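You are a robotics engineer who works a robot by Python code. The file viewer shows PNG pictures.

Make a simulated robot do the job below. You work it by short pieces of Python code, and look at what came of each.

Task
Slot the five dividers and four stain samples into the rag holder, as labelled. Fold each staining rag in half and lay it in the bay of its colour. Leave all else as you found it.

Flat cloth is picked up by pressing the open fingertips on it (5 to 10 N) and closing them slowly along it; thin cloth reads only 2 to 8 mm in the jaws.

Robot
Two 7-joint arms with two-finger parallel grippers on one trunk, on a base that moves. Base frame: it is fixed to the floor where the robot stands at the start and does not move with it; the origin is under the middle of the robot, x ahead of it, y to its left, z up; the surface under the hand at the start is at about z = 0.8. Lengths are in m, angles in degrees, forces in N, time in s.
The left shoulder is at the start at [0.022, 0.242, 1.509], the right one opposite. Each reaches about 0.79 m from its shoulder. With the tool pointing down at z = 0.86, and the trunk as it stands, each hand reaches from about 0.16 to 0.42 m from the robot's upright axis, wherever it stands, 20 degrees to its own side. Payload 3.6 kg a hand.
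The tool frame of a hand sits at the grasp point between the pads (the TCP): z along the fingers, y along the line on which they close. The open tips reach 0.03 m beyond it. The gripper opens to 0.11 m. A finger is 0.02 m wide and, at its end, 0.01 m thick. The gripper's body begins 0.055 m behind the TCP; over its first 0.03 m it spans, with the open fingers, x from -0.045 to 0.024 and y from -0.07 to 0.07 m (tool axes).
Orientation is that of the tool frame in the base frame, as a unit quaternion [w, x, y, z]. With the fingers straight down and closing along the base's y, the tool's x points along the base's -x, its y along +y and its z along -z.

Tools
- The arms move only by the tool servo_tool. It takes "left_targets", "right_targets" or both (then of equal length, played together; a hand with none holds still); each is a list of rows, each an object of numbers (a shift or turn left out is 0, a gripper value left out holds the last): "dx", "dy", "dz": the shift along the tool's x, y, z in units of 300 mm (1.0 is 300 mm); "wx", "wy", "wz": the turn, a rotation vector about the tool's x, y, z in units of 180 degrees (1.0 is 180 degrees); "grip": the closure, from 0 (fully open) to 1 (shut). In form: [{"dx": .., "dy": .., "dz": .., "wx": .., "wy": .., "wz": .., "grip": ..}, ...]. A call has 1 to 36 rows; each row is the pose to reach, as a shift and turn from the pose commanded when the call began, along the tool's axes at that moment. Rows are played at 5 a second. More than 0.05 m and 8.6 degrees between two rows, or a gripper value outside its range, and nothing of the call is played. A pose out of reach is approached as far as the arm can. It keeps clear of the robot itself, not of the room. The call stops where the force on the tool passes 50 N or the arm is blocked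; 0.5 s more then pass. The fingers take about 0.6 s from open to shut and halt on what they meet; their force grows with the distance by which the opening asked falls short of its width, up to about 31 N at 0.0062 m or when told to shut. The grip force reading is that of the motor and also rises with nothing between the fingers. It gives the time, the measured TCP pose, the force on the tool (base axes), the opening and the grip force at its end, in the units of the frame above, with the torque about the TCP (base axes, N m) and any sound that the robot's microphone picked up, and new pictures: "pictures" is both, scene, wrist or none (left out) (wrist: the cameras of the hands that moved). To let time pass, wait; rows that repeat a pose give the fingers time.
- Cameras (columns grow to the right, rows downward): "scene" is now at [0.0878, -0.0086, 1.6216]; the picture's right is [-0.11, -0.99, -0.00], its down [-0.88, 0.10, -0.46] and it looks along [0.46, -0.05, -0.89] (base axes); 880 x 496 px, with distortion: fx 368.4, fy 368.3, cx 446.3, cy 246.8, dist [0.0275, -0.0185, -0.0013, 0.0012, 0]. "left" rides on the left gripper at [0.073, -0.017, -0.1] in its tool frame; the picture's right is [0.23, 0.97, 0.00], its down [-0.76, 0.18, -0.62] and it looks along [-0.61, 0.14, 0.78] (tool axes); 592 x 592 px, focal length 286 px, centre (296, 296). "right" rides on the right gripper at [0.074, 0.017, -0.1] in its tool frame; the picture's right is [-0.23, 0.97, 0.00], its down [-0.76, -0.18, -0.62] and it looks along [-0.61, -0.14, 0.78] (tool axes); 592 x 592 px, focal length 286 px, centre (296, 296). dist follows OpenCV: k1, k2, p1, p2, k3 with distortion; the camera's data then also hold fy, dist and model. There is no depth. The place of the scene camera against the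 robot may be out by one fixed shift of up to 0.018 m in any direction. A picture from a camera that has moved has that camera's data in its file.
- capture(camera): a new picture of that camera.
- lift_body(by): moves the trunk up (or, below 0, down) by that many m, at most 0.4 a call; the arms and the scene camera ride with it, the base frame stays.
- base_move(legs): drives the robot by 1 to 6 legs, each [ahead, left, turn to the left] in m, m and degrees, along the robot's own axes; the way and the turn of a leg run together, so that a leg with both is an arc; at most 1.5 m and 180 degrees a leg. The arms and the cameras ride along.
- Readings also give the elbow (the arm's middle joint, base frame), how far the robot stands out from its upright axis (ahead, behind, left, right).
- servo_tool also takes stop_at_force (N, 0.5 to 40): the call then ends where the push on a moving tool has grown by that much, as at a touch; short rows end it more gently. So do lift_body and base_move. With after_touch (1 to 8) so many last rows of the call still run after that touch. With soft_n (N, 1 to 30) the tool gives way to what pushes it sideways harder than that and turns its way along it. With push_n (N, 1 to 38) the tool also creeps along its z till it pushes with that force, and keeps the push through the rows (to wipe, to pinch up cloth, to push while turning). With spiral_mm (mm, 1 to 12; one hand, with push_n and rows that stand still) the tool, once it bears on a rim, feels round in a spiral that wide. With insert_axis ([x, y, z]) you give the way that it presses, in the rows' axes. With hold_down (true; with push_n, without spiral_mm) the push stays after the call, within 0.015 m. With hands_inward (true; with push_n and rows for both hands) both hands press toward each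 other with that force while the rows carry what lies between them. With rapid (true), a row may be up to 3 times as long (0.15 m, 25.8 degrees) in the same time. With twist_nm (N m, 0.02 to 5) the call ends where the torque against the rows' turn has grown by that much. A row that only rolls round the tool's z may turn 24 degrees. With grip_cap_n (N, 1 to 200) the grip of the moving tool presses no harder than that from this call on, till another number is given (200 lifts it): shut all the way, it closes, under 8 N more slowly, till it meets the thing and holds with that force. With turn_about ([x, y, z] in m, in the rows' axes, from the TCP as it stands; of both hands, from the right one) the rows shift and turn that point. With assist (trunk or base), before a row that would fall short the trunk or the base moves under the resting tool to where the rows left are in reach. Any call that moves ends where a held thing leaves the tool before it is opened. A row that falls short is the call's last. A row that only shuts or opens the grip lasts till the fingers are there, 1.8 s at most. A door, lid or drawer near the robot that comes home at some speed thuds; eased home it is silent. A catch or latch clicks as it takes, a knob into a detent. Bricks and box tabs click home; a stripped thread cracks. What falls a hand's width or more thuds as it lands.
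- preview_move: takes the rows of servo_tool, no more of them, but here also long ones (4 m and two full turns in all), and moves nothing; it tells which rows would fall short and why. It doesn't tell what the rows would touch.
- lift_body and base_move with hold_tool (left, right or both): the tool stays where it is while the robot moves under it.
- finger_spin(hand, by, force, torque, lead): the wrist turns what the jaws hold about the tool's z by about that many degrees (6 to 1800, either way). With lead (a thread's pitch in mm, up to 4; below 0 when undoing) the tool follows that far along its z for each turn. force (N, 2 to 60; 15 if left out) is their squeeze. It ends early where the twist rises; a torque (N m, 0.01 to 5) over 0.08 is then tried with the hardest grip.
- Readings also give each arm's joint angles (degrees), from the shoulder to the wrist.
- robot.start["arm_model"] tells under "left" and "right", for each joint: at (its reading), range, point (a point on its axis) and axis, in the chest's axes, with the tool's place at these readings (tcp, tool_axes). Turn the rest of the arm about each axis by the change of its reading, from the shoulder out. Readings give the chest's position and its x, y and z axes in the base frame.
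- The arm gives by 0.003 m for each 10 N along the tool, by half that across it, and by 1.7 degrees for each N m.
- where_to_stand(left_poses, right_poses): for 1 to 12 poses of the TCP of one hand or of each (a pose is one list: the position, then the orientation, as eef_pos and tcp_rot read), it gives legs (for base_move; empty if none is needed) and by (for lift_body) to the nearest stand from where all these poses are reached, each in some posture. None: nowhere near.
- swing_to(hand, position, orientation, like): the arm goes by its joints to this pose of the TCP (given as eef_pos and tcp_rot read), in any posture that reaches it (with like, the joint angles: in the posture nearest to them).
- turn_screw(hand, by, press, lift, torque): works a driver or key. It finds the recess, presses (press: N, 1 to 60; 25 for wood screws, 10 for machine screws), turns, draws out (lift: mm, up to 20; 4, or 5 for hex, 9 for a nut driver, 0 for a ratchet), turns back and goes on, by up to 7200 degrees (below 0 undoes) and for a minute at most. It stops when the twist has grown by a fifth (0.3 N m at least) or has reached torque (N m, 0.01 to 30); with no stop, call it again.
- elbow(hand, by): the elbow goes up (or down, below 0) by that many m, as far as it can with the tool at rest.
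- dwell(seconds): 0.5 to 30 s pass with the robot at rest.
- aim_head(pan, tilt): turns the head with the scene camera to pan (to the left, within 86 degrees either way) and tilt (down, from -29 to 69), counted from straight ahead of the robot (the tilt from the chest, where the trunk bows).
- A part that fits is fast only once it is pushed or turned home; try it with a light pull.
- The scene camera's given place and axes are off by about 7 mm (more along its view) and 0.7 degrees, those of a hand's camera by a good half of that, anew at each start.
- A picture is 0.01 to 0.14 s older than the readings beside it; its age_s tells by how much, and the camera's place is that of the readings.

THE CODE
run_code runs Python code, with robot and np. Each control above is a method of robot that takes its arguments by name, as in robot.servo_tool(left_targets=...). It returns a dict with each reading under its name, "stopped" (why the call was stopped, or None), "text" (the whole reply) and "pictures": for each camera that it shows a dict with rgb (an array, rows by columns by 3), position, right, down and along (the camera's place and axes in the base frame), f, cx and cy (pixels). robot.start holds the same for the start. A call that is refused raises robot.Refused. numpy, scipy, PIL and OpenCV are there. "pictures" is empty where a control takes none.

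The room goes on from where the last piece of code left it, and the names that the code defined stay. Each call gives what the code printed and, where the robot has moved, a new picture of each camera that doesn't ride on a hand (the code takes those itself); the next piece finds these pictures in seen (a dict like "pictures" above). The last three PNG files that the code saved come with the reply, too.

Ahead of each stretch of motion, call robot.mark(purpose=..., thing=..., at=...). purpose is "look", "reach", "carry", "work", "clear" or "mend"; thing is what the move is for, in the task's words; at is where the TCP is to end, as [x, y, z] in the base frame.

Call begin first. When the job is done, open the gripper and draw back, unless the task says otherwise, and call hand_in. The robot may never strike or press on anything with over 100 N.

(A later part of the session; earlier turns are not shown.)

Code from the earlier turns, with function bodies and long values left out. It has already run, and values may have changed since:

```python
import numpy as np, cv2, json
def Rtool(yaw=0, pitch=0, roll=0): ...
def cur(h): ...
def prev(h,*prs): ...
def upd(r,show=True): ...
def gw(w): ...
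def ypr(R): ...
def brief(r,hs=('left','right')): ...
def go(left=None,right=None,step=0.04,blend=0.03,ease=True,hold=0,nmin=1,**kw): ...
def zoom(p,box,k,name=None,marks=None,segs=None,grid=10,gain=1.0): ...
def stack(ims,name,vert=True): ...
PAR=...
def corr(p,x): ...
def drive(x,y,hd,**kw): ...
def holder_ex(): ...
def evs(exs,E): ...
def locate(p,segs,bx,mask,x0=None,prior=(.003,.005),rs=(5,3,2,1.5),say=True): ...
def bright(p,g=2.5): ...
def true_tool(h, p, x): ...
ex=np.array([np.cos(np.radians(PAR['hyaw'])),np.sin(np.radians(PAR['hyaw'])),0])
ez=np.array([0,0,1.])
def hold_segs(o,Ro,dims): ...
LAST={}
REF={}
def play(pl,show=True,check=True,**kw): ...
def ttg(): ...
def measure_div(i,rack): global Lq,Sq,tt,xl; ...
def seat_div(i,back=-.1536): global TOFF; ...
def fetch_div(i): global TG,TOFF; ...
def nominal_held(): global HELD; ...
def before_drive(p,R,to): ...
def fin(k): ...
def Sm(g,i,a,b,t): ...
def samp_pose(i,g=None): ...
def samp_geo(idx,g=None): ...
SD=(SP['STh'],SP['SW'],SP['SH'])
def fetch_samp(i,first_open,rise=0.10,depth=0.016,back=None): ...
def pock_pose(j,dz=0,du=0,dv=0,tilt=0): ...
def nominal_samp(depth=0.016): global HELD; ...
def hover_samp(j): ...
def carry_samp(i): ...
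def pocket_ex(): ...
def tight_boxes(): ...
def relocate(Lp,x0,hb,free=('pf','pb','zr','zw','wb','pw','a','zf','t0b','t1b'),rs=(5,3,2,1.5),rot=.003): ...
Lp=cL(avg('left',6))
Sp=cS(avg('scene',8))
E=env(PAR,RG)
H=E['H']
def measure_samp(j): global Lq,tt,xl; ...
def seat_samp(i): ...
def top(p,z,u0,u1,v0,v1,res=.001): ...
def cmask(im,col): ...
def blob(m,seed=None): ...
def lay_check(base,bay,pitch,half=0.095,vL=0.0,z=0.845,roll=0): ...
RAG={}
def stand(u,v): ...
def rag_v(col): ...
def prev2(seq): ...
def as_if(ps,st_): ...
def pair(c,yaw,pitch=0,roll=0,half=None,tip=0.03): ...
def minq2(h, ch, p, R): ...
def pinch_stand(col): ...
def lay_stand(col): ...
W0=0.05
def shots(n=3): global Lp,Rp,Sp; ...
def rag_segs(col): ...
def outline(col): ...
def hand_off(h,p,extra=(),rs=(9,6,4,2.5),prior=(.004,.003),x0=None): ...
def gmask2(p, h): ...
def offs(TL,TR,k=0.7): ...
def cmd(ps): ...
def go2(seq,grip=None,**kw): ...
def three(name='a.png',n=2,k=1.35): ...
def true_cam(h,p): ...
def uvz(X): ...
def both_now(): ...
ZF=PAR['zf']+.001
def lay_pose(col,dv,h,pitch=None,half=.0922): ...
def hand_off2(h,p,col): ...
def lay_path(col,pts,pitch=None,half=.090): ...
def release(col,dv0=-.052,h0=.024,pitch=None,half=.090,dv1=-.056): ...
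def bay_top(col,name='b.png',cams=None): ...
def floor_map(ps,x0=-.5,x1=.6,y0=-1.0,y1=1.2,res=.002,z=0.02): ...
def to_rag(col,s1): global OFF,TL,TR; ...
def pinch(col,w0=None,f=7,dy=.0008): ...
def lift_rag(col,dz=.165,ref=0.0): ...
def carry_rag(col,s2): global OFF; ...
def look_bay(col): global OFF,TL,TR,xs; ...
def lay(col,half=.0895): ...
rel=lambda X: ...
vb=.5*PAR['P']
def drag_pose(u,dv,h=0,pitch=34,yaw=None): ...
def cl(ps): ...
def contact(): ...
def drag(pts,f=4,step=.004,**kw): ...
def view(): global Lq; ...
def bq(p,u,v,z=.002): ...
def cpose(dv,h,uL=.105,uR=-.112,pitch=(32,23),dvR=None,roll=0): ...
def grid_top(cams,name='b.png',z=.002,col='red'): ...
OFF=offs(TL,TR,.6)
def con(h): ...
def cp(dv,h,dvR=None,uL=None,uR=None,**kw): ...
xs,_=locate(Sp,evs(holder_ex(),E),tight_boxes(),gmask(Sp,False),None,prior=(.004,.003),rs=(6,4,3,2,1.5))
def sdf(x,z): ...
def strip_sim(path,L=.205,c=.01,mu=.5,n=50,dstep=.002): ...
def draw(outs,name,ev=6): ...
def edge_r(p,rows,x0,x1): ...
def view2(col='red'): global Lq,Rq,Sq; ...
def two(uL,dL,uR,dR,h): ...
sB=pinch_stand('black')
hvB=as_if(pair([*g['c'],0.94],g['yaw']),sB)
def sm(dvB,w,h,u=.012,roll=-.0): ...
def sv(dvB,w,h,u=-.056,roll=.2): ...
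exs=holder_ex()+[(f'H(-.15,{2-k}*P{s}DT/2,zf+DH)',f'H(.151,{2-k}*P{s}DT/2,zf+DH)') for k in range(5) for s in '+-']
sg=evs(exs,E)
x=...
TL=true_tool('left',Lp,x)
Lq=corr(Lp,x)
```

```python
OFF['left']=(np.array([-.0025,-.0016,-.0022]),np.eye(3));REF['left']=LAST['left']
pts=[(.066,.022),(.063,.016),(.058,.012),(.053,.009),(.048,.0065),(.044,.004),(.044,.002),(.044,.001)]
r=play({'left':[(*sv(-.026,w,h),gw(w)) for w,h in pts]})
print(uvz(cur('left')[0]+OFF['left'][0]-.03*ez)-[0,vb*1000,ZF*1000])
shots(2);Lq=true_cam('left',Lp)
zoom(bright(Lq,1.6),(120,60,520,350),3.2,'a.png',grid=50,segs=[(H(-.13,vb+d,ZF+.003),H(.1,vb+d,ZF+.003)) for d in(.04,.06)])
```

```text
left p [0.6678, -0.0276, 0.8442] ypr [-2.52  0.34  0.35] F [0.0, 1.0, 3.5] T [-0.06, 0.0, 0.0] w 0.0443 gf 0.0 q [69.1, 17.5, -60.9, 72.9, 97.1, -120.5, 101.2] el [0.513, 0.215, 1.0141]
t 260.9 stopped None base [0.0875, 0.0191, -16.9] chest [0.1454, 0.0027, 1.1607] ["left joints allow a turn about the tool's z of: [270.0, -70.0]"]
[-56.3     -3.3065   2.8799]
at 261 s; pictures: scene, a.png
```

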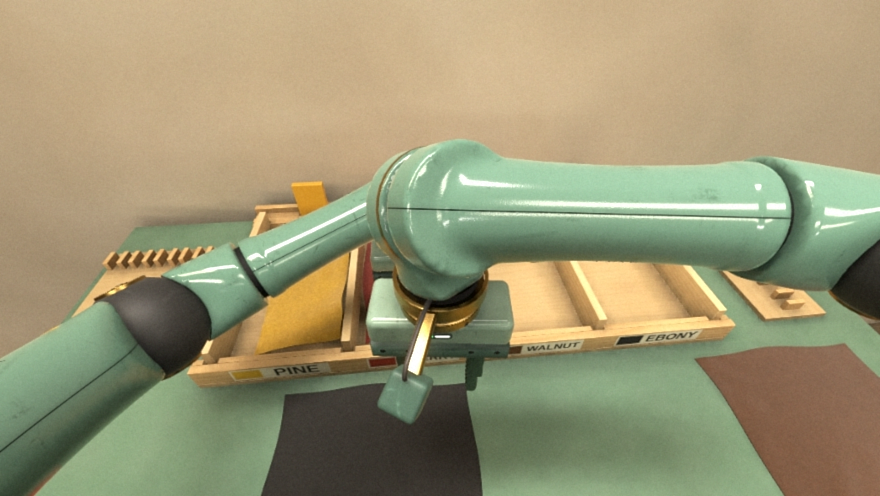

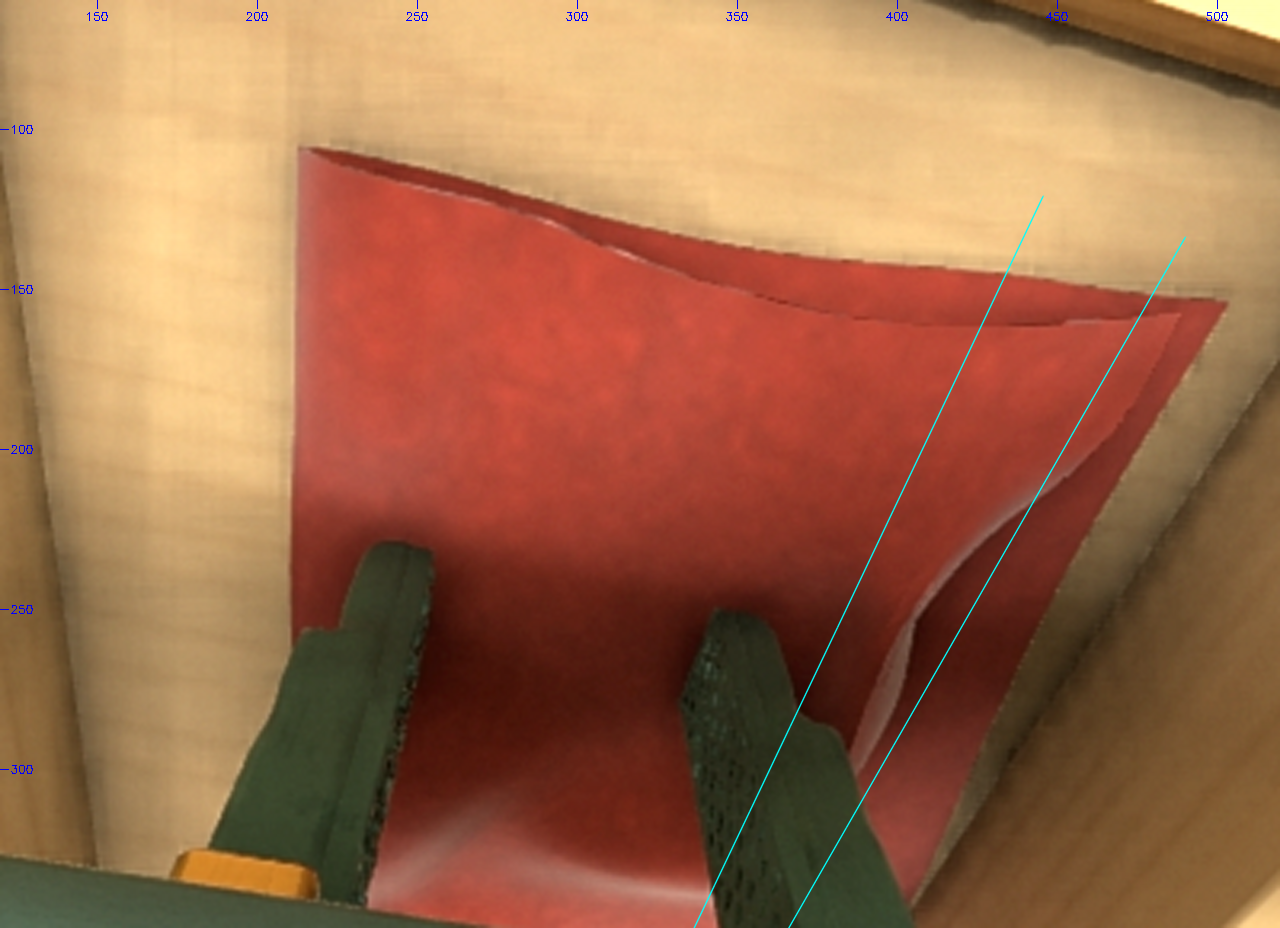

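```python
REF['left']=LAST['left']
robot.mark(purpose='clear',thing='red rag',at=hvB['left'][0].tolist())
r=go(left=[(*sv(-.026,.044,.05),gw(.044)),(*hvB['left'],gw(W0))],step=.035,blend=.025)
shots(6);TL,Lq,sg,e1=hand_off2('left',Lp,'red');Rq=true_cam('right',Rp)
stack([zoom(bright(Lq,1.5),(260,100,490,350),4,grid=20),zoom(bright(Rq,1.5),(300,250,460,350),5,grid=20)],'a.png',False)
```

```text
left p [0.6415, -0.0784, 0.9707] ypr [-9.64  0.09  0.35] F [0.0, 0.1, 0.1] T [-0.01, -0.01, 0.0] w 0.0495 gf 0.2 q [85.3, 13.0, -65.6, 75.9, 120.5, -135.1, 114.8] el [0.537, 0.1819, 1.091]
t 262.5 stopped None base [0.0875, 0.0191, -16.9] chest [0.1457, 0.0024, 1.1606] ["left joints allow a turn about the tool's z of: [300.0, -100.0]"]
n 127 mad 0.12 shift(base) [-1.9 -2.1 -1.8] rot(base) [ 0.36  0.1  -0.57]
left tool off [-2.  -2.2 -1.9]
at 263 s; pictures: scene, a.png
```

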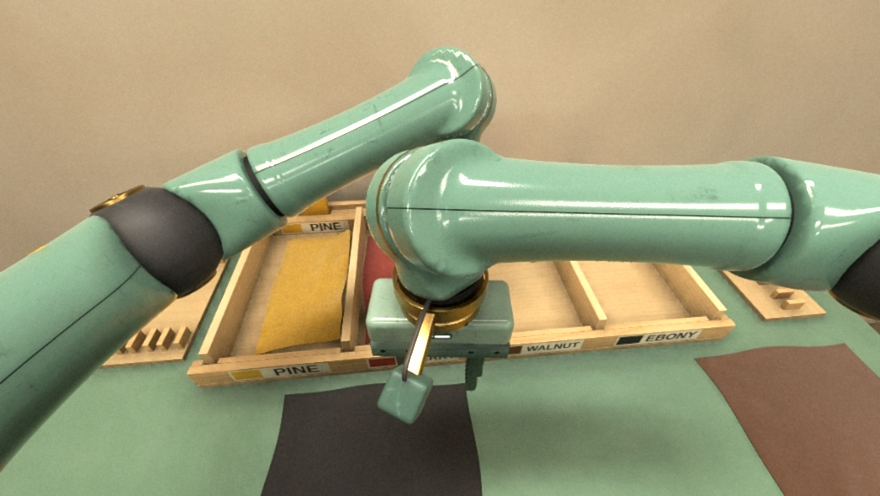

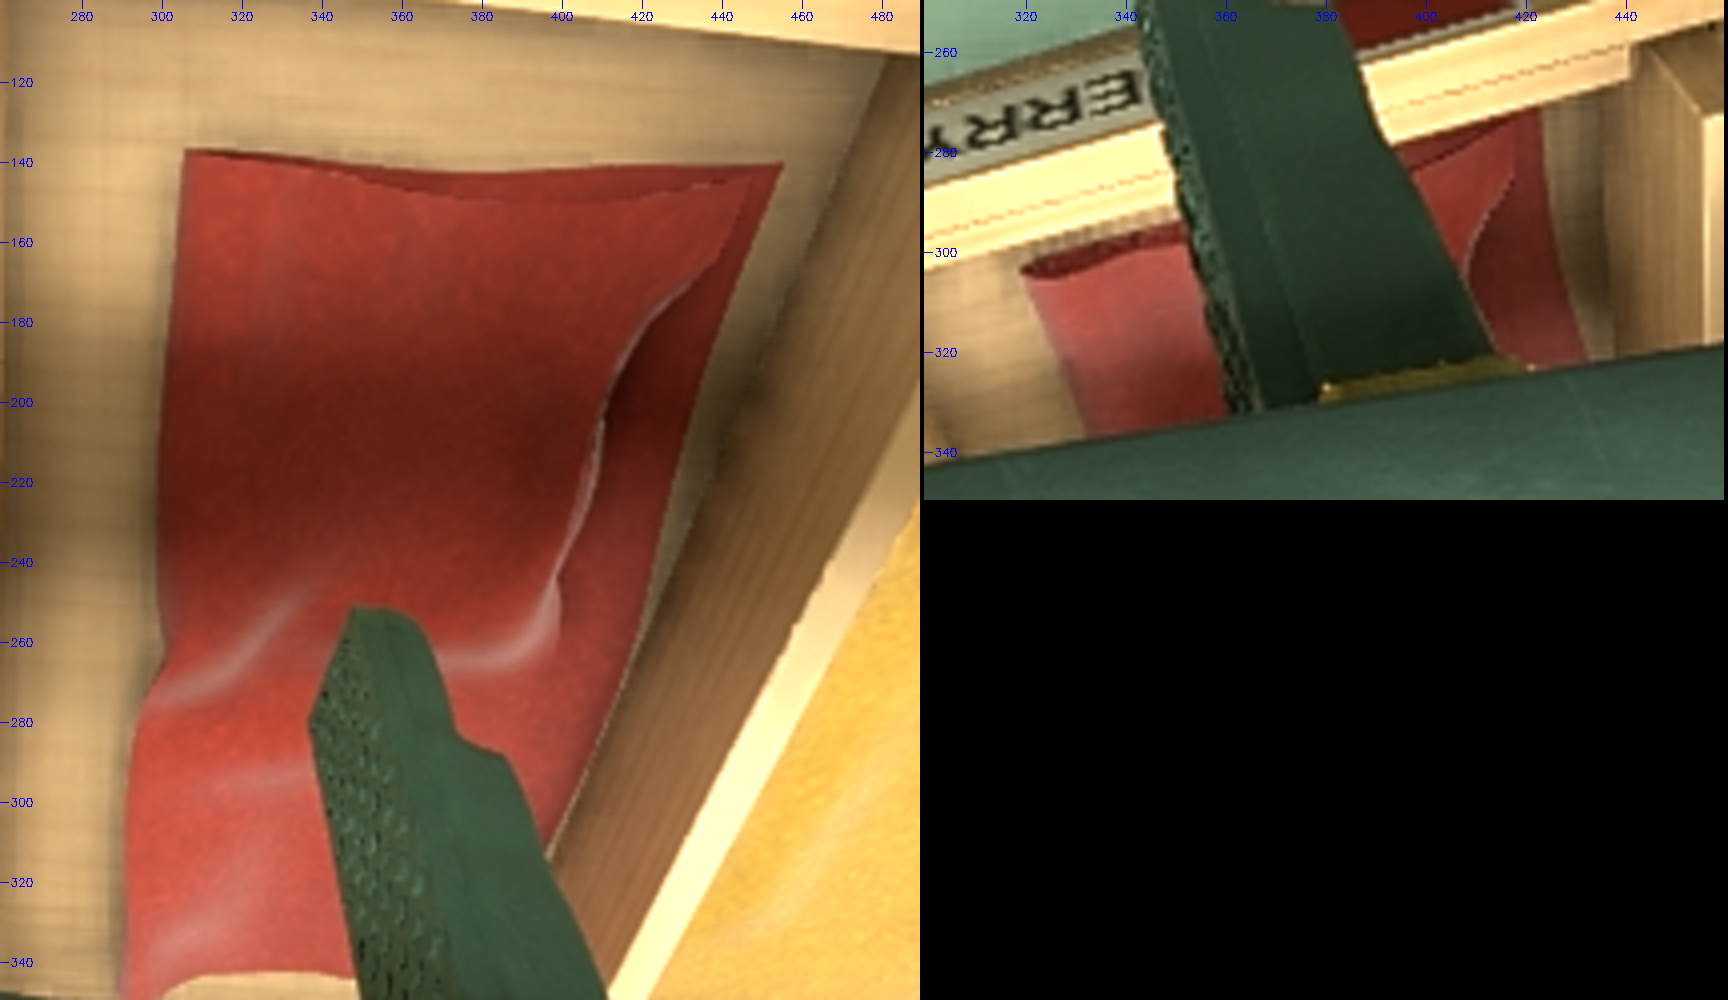

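```python
g=RAG['black']
robot.mark(purpose='reach',thing='black rag',at=pair([*g['c'],0.803],g['yaw'])['left'][0].tolist())
drive(*sB);shots(4)
TL,Lq,sg,e1=hand_off('left',Lp);TR,Rq,sg,e2=hand_off('right',Rp);OFF=offs(TL,TR)
print(ypr(TL[1]),ypr(TR[1]))
stack([zoom(Lq,(0,0,592,400),1.35,segs=list(sg),grid=50),zoom(Rq,(0,0,592,400),1.35,segs=list(sg),grid=50)],'a.png',False)
```

```text
left p [0.4964, 0.0367, 0.9699] ypr [-4.81 -0.01  0.34] F [0.0, 0.3, 0.3] T [-0.04, -0.01, 0.0] w 0.0495 gf 0.0 q [85.2, 12.9, -65.5, 75.8, 120.3, -135.0, 114.7] el [0.3701, 0.2881, 1.0898]
right p [0.312, 0.0534, 0.9697] ypr [-5.16  0.12 -0.11] F [0.3, -0.6, -0.7] T [0.08, 0.03, 0.0] w 0.0497 gf 0.1 q [98.0, 5.7, -87.7, 105.2, 125.8, -113.3, 129.5] el [0.2669, -0.232, 1.1481]
t 264.5 stopped None base [-0.0675, 0.0921, -12.2] chest [-0.005, 0.0771, 1.1605] []
n 304 mad 0.18 shift(base) [-3.5 -1.9 -0.4] rot(base) [ 0.34  0.05 -0.44]
left tool off [-3.5 -1.8 -0.4]
n 145 mad 0.13 shift(base) [-3.4  2.2  3.9] rot(base) [0.07 0.01 0.29]
right tool off [-3.3  2.7  3.9]
[-5.26 -0.1   0.68] [-4.86  0.11 -0.04]
at 264 s; pictures: scene, a.png
```

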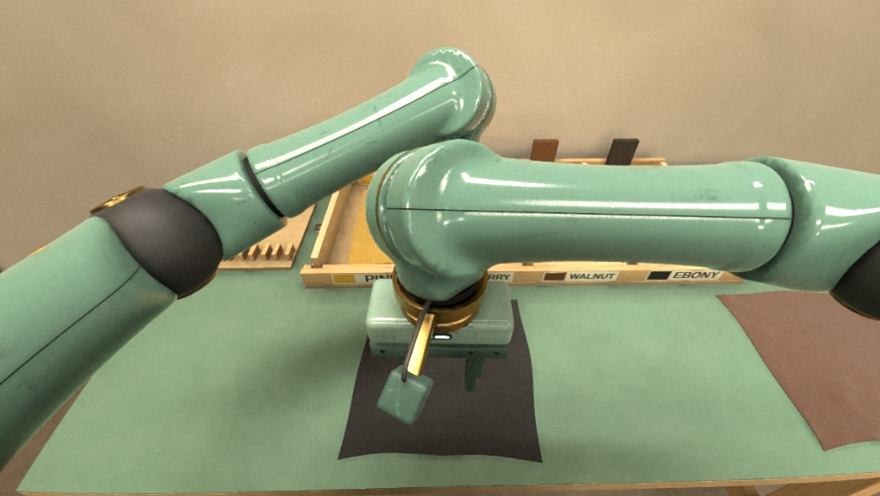

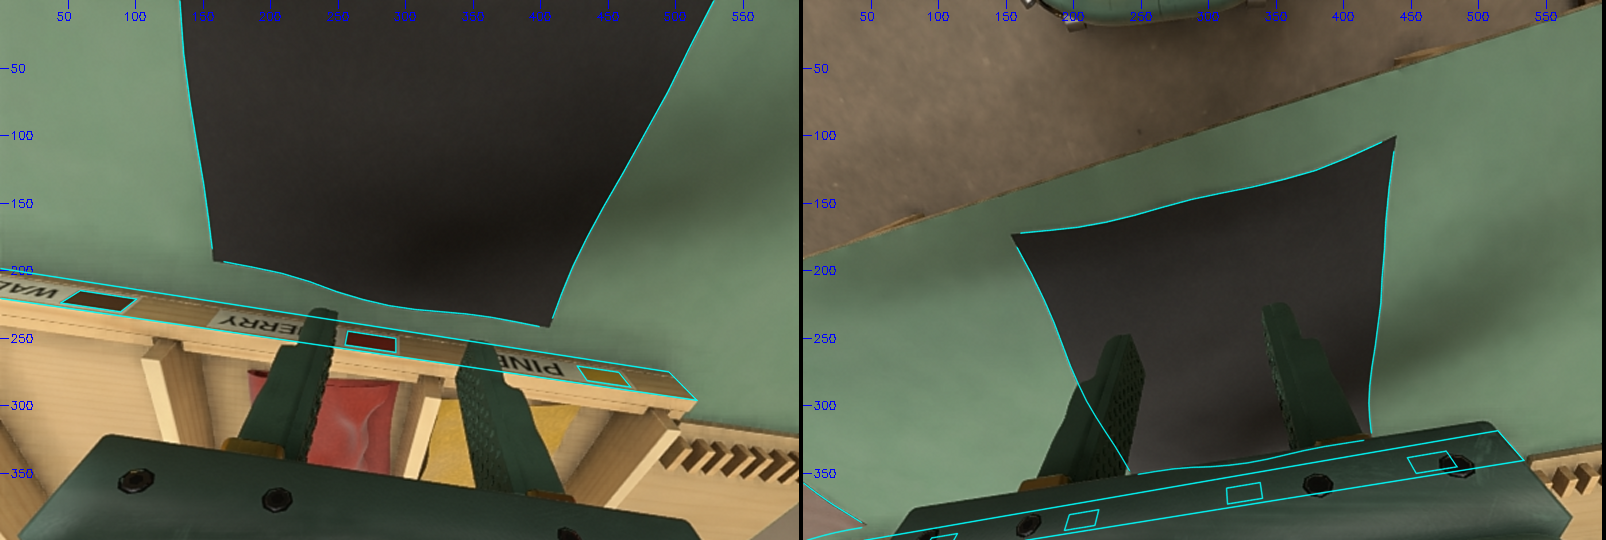

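```python
r=pinch('black',f=6)
stack([zoom(bright(Lp,2.6),(180,140,420,310),3.3,grid=0),zoom(bright(Rp,2.6),(180,140,420,310),3.3,grid=0)],'c.png',False)
```

```text
left p [0.5024, 0.0404, 0.8366] ypr [-4.81  0.   -0.11] F [0.1, 0.3, 0.2] T [-0.04, 0.01, 0.0] w 0.0495 gf 0.1 q [69.9, 10.6, -63.1, 68.4, 95.0, -118.3, 96.2] el [0.342, 0.282, 1.013]
right p [0.3169, 0.0523, 0.8323] ypr [-5.04  0.13 -0.34] F [-0.1, -0.5, -0.7] T [0.07, -0.01, 0.01] w 0.0497 gf 0.1 q [79.7, 5.5, -94.2, 98.4, 102.5, -106.0, 120.4] el [0.248, -0.2269, 1.0469]
t 266.0 stopped None base [-0.0673, 0.092, -12.2] chest [-0.0052, 0.0773, 1.1606] ["left joints allow a turn about the tool's z of: [260.0, -70.0]", "right joints allow a turn about the tool's z of: [50.0, -300.0]"]
left p [0.5026, 0.04, 0.8341] ypr [-4.47  0.35 -0.22] F [-0.9, -1.0, 7.0] T [-0.06, 0.02, 0.02] w 0.0022 gf 31.1 q [69.5, 10.6, -63.2, 68.4, 93.9, -117.3, 95.9] el [0.3411, 0.2819, 1.012]
right p [0.3168, 0.0522, 0.83] ypr [-4.81 -0.    0.11] F [0.2, -1.3, 5.2] T [0.01, 0.04, 0.01] w 0.0038 gf 3.5 q [79.3, 5.7, -94.1, 98.1, 102.1, -105.3, 119.5] el [0.2469, -0.2269, 1.0459]
t 275.1 stopped None base [-0.0673, 0.092, -12.2] chest [-0.0061, 0.0772, 1.1609] ["left joints allow a turn about the tool's z of: [260.0, -70.0]", "right joints allow a turn about the tool's z of: [50.0, -300.0]"]
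at 275 s; pictures: scene, a.png, b.png, c.png
```

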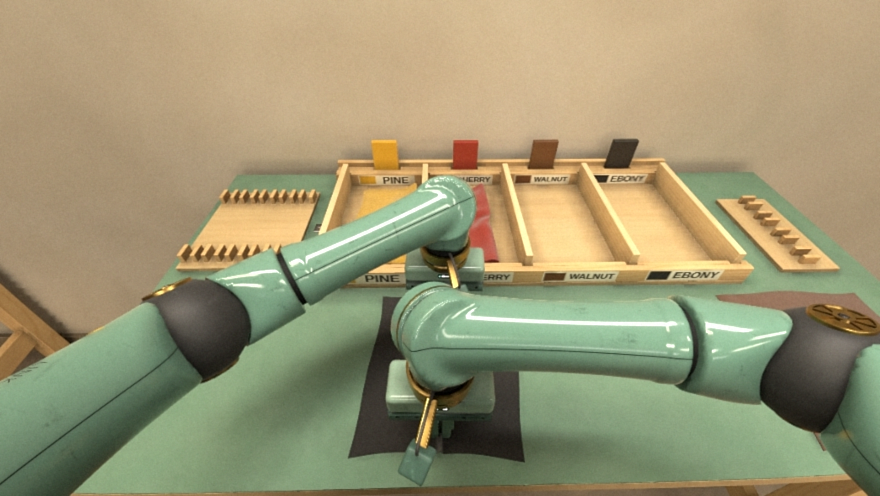

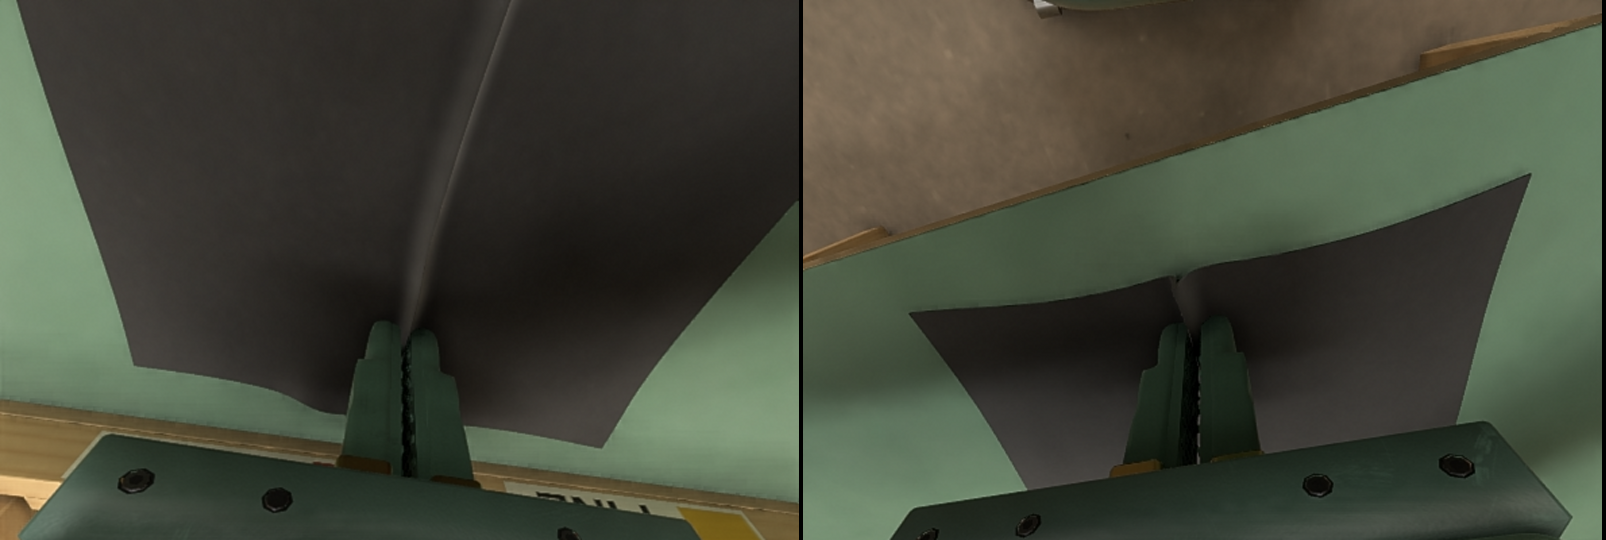

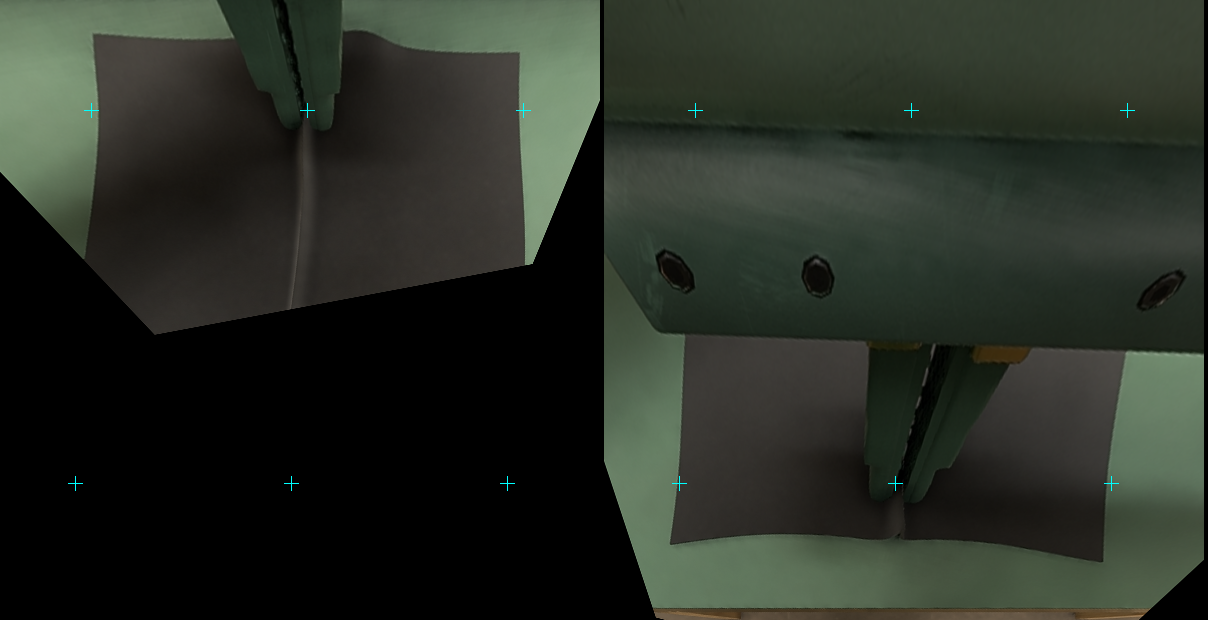

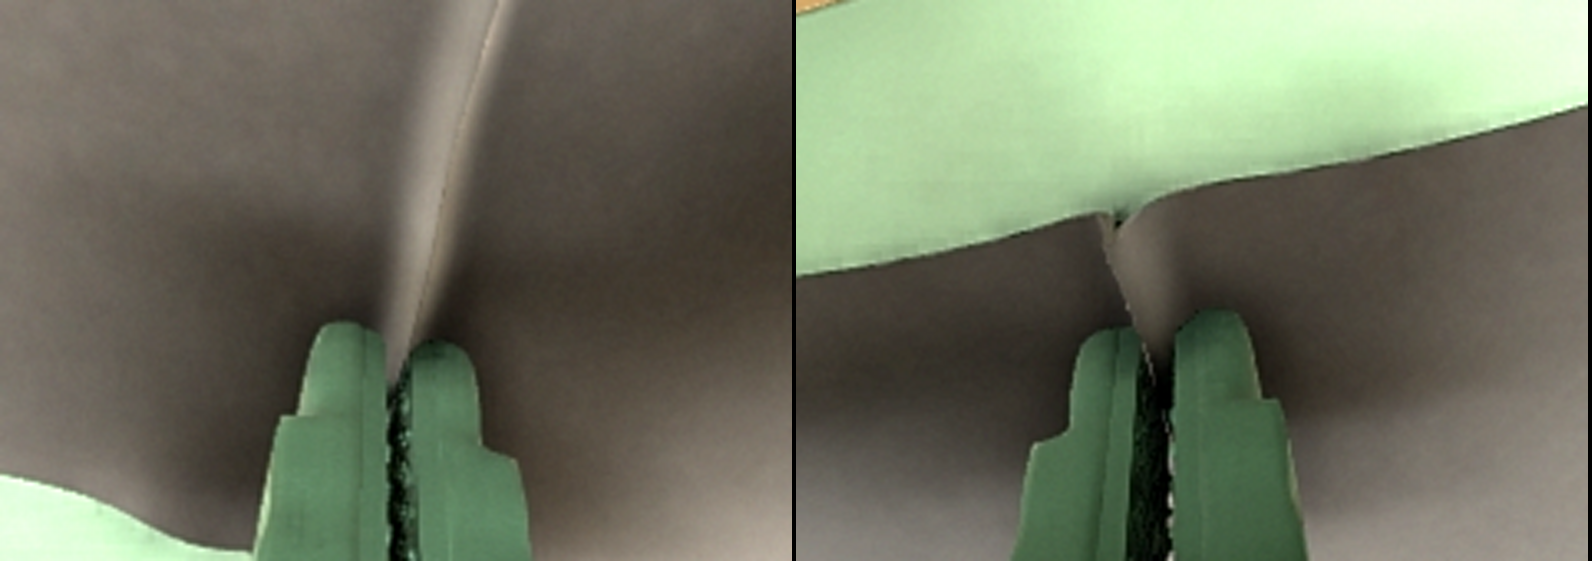

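```python
def reshut(hs):
    rows=[{'grip':gw(.008)},{'grip':1.0},{'grip':1.0}]
    r=robot.servo_tool(**{h+'_targets':rows for h in hs});upd(r,False);brief(r);return r
robot.mark(purpose='work',thing='firm the pinch on the black rag',at=cur('right')[0].tolist())
r=reshut(['right'])
shots(3);stack([zoom(bright(Lp,2.6),(180,140,420,310),3.3,grid=0),zoom(bright(Rp,2.6),(180,140,420,310),3.3,grid=0)],'c.png',False)
```

```text
left p [0.5026, 0.04, 0.8341] ypr [-4.47  0.35 -0.22] F [-1.8, -0.1, 7.3] T [-0.06, 0.0, 0.02] w 0.0022 gf 30.8 q [69.6, 10.6, -63.2, 68.3, 94.0, -117.4, 95.8] el [0.3411, 0.281, 1.0121]
right p [0.3176, 0.0522, 0.8306] ypr [-4.81 -0.    0.11] F [-0.5, -0.7, 0.1] T [0.1, 0.01, 0.0] w 0.0027 gf 4.2 q [79.4, 5.7, -94.1, 98.1, 102.2, -105.3, 119.4] el [0.248, -0.2279, 1.0461]
t 282.2 stopped None base [-0.0673, 0.092, -12.2] chest [-0.006, 0.0773, 1.1609] ["right joints allow a turn about the tool's z of: [50.0, -300.0]"]
at 282 s; pictures: scene, c.png
```

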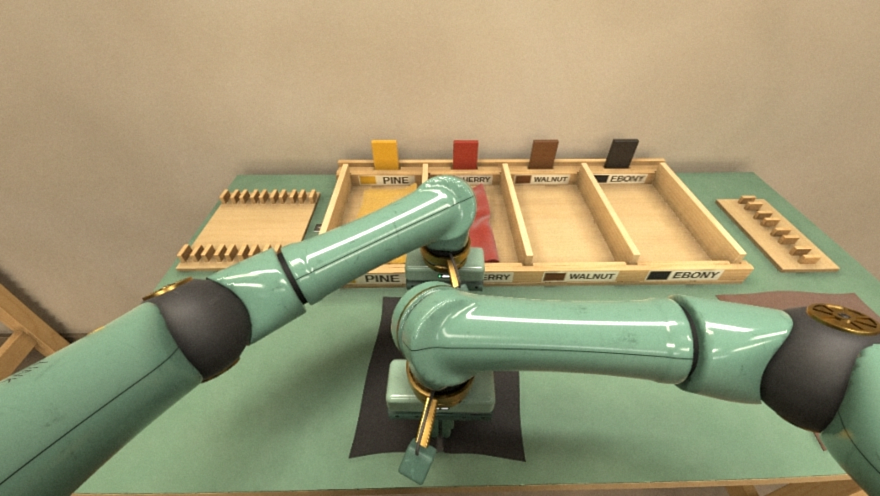

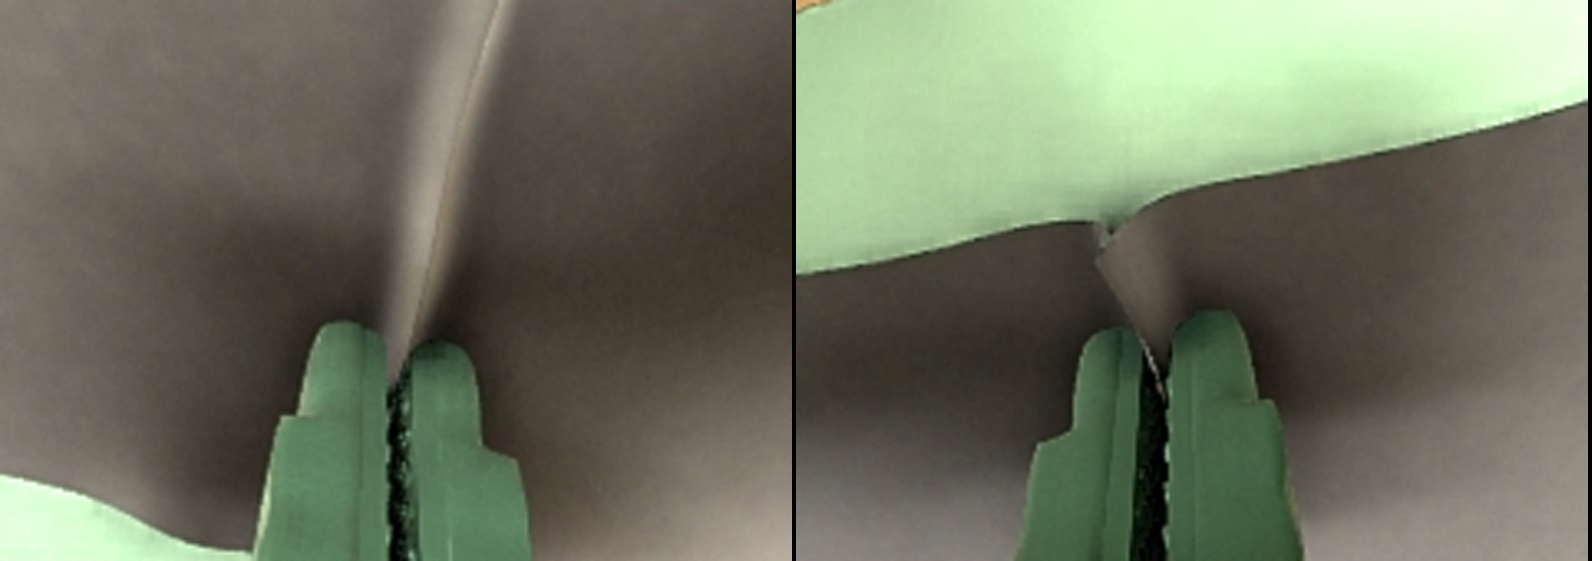

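```python
def lift_rag(col,dz=.165,ref=(.002,.002)):
    b0=both_now()
    robot.mark(purpose='work',thing='fold the '+col+' rag in half',at=(b0['left'][0]+ez*dz).tolist())
    for h,d in zip(('left','right'),ref):REF[h]=(b0[h][0]-ez*d,b0[h][1])
    s={'left':-1,'right':1}
    return go2([{h:(b0[h][0]+ez*dz+ex*s[h]*.0005,b0[h][1]) for h in b0}],step=0.022)
r=lift_rag('black',ref=(.002,0))
shots(2);stack([zoom(bright(Lp,1.8),(50,0,550,360),1.6,grid=0),zoom(bright(Rp,1.8),(50,0,550,360),1.6,grid=0)],'a.png',False)
```

```text
left p [0.5025, 0.0414, 0.9979] ypr [-4.47  0.24 -0.33] F [-0.1, 0.4, -0.1] T [-0.06, 0.0, 0.0] w 0.0022 gf 31.1 q [89.7, 14.0, -67.2, 74.8, 124.7, -134.8, 114.6] el [0.3749, 0.2923, 1.1139]
right p [0.3176, 0.0527, 0.9916] ypr [-5.04  0.12 -0.22] F [0.5, -0.6, -0.4] T [0.07, 0.04, 0.0] w 0.0027 gf 4.6 q [101.8, 5.7, -87.4, 103.8, 129.5, -113.0, 128.0] el [0.268, -0.232, 1.1692]
t 284.5 stopped None base [-0.0673, 0.092, -12.2] chest [-0.0049, 0.0771, 1.1608] ["left joints allow a turn about the tool's z of: [300.0, -100.0]", "right joints allow a turn about the tool's z of: [100.0, -330.0]"]
at 285 s; pictures: scene, a.png
```

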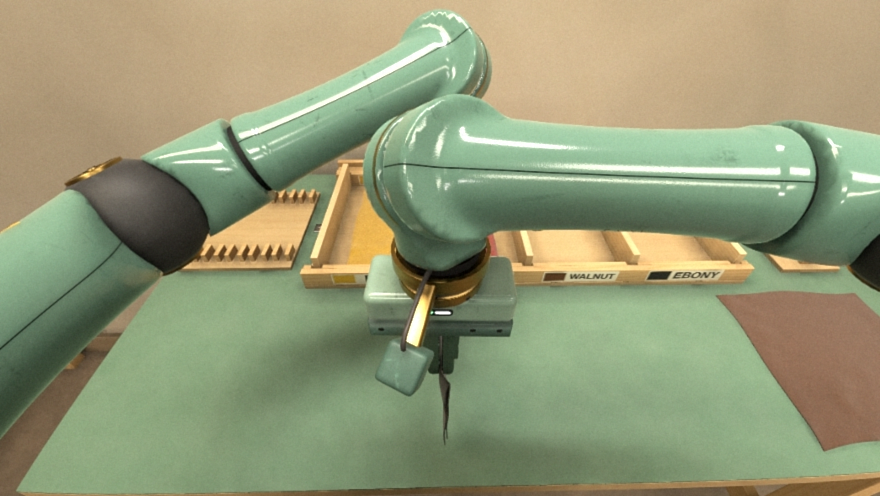

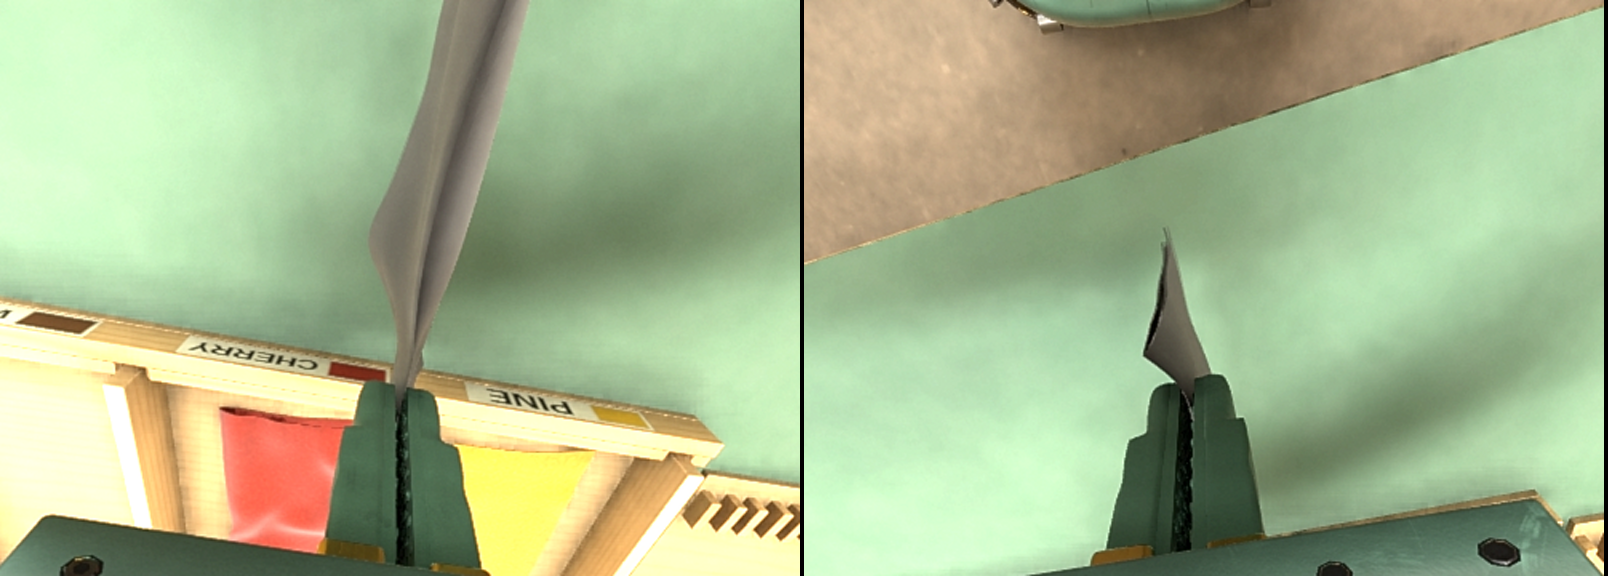

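```python
LEFTRAGS=['brown']
carry_rag('black',lay_stand('black'))
look_bay('black')
```

```text
every row is in reach
left p [0.65, 0.1604, 1.0256] ypr [-3.15 31.94 -0.17] F [-1.7, 0.4, 0.1] T [-0.03, 0.08, -0.04] w 0.0022 gf 30.7 q [81.5, 26.1, -51.9, 77.2, 77.9, -111.4, 80.4] el [0.3639, 0.363, 1.083]
right p [0.4727, 0.1619, 1.0225] ypr [-3.01 22.95  0.14] F [1.8, -0.8, -0.9] T [0.09, -0.05, 0.04] w 0.0027 gf 4.4 q [101.2, -20.3, -83.0, 60.8, 100.5, -107.6, 105.1] el [0.2669, -0.091, 1.1679]
t 287.9 stopped None base [-0.0673, 0.092, -12.2] chest [-0.0049, 0.0772, 1.1608] ["left joints allow a turn about the tool's z of: [250.0, -10.0]", "right joints allow a turn about the tool's z of: [0.0, -90.0]"]
left p [0.791, -0.2722, 1.0251] ypr [-3.04 32.05 -0.2 ] F [-1.5, 0.4, 0.1] T [-0.03, 0.06, -0.03] w 0.0022 gf 30.3 q [86.1, 29.0, -60.9, 77.3, 81.5, -105.7, 81.6] el [0.5072, -0.058, 1.104]
right p [0.6141, -0.2708, 1.0223] ypr [-2.76 22.84  0.21] F [1.6, -0.9, -0.4] T [0.11, -0.02, 0.04] w 0.0027 gf 4.7 q [101.1, -20.3, -83.1, 60.7, 100.5, -107.5, 105.1] el [0.409, -0.5239, 1.1678]
t 292.9 stopped None base [0.0702, -0.3411, -12.0] chest [0.1367, -0.3568, 1.1613] []
n 156 mad 0.12 shift(base) [-1.6 -4.6 -3.2] rot(base) [ 0.26 -0.04 -0.43]
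left tool off [-1.5 -5.3 -3. ]
n 229 mad 0.15 shift(base) [-2.   3.3  1.9] rot(base) [-0.02  0.    0.14]
right tool off [-1.9  3.5  1.9]
[ 91.1    120.8196 203.7   ]
[-89.7    122.8196 204.2   ]
n 184 mad 0.15 shift(base) [ 1.5 -2.9 -0.9] rot(base) [0.05 0.03 0.01]
at 293 s; pictures: scene, a.png
```

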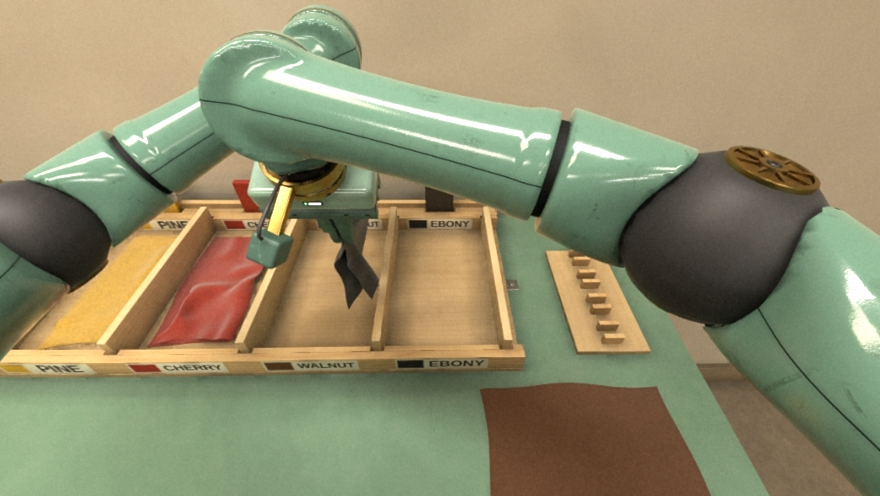

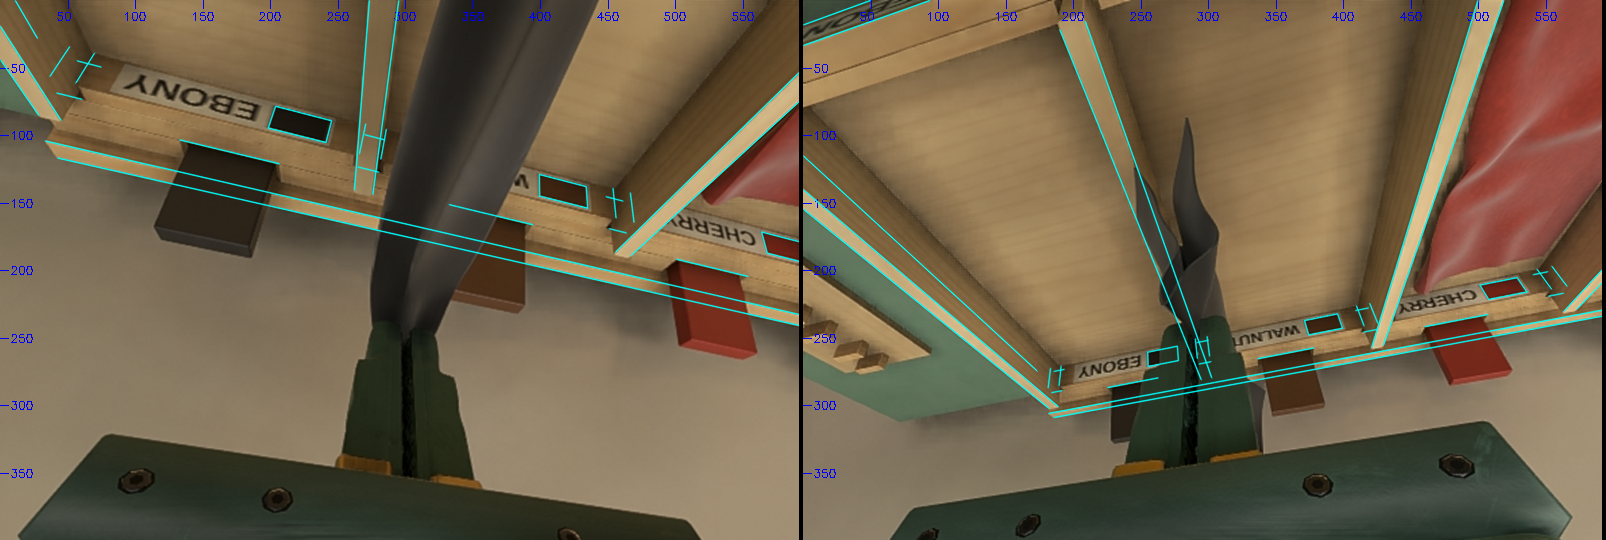

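```python
r=lay('black',half=.0888)
shots(3);grid_top((bright(corr(Sp,xs),1.4),bright(true_cam('left',Lp),1.8),bright(true_cam('right',Rp),1.8)),col='black')
stack([zoom(bright(Lp,1.8),(0,0,592,380),1.35,grid=0),zoom(bright(Rp,1.8),(0,0,592,380),1.35,grid=0)],'a.png',False)
```

```text
every row is in reach
left p [0.7775, -0.4386, 0.8545] ypr [-2.5  32.05  0.  ] F [-0.1, 0.3, -0.1] T [-0.04, -0.01, -0.03] w 0.0022 gf 30.5 q [77.5, -1.7, -70.0, 42.0, 56.2, -79.1, 78.9] el [0.4831, -0.2212, 1.049]
right p [0.604, -0.4403, 0.851] ypr [-2.79 23.09  0.1 ] F [-0.2, -0.5, -0.1] T [0.09, -0.04, 0.04] w 0.0027 gf 4.6 q [82.5, 10.6, -92.3, 87.9, 77.9, -91.2, 100.0] el [0.3889, -0.6879, 1.0639]
t 298.7 stopped None base [0.0702, -0.3409, -12.0] chest [0.1363, -0.3566, 1.1613] ["left joints allow a turn about the tool's z of: [250.0, -100.0]", "right joints allow a turn about the tool's z of: [70.0, -160.0]"]
at 299 s; pictures: scene, b.png, a.png
```

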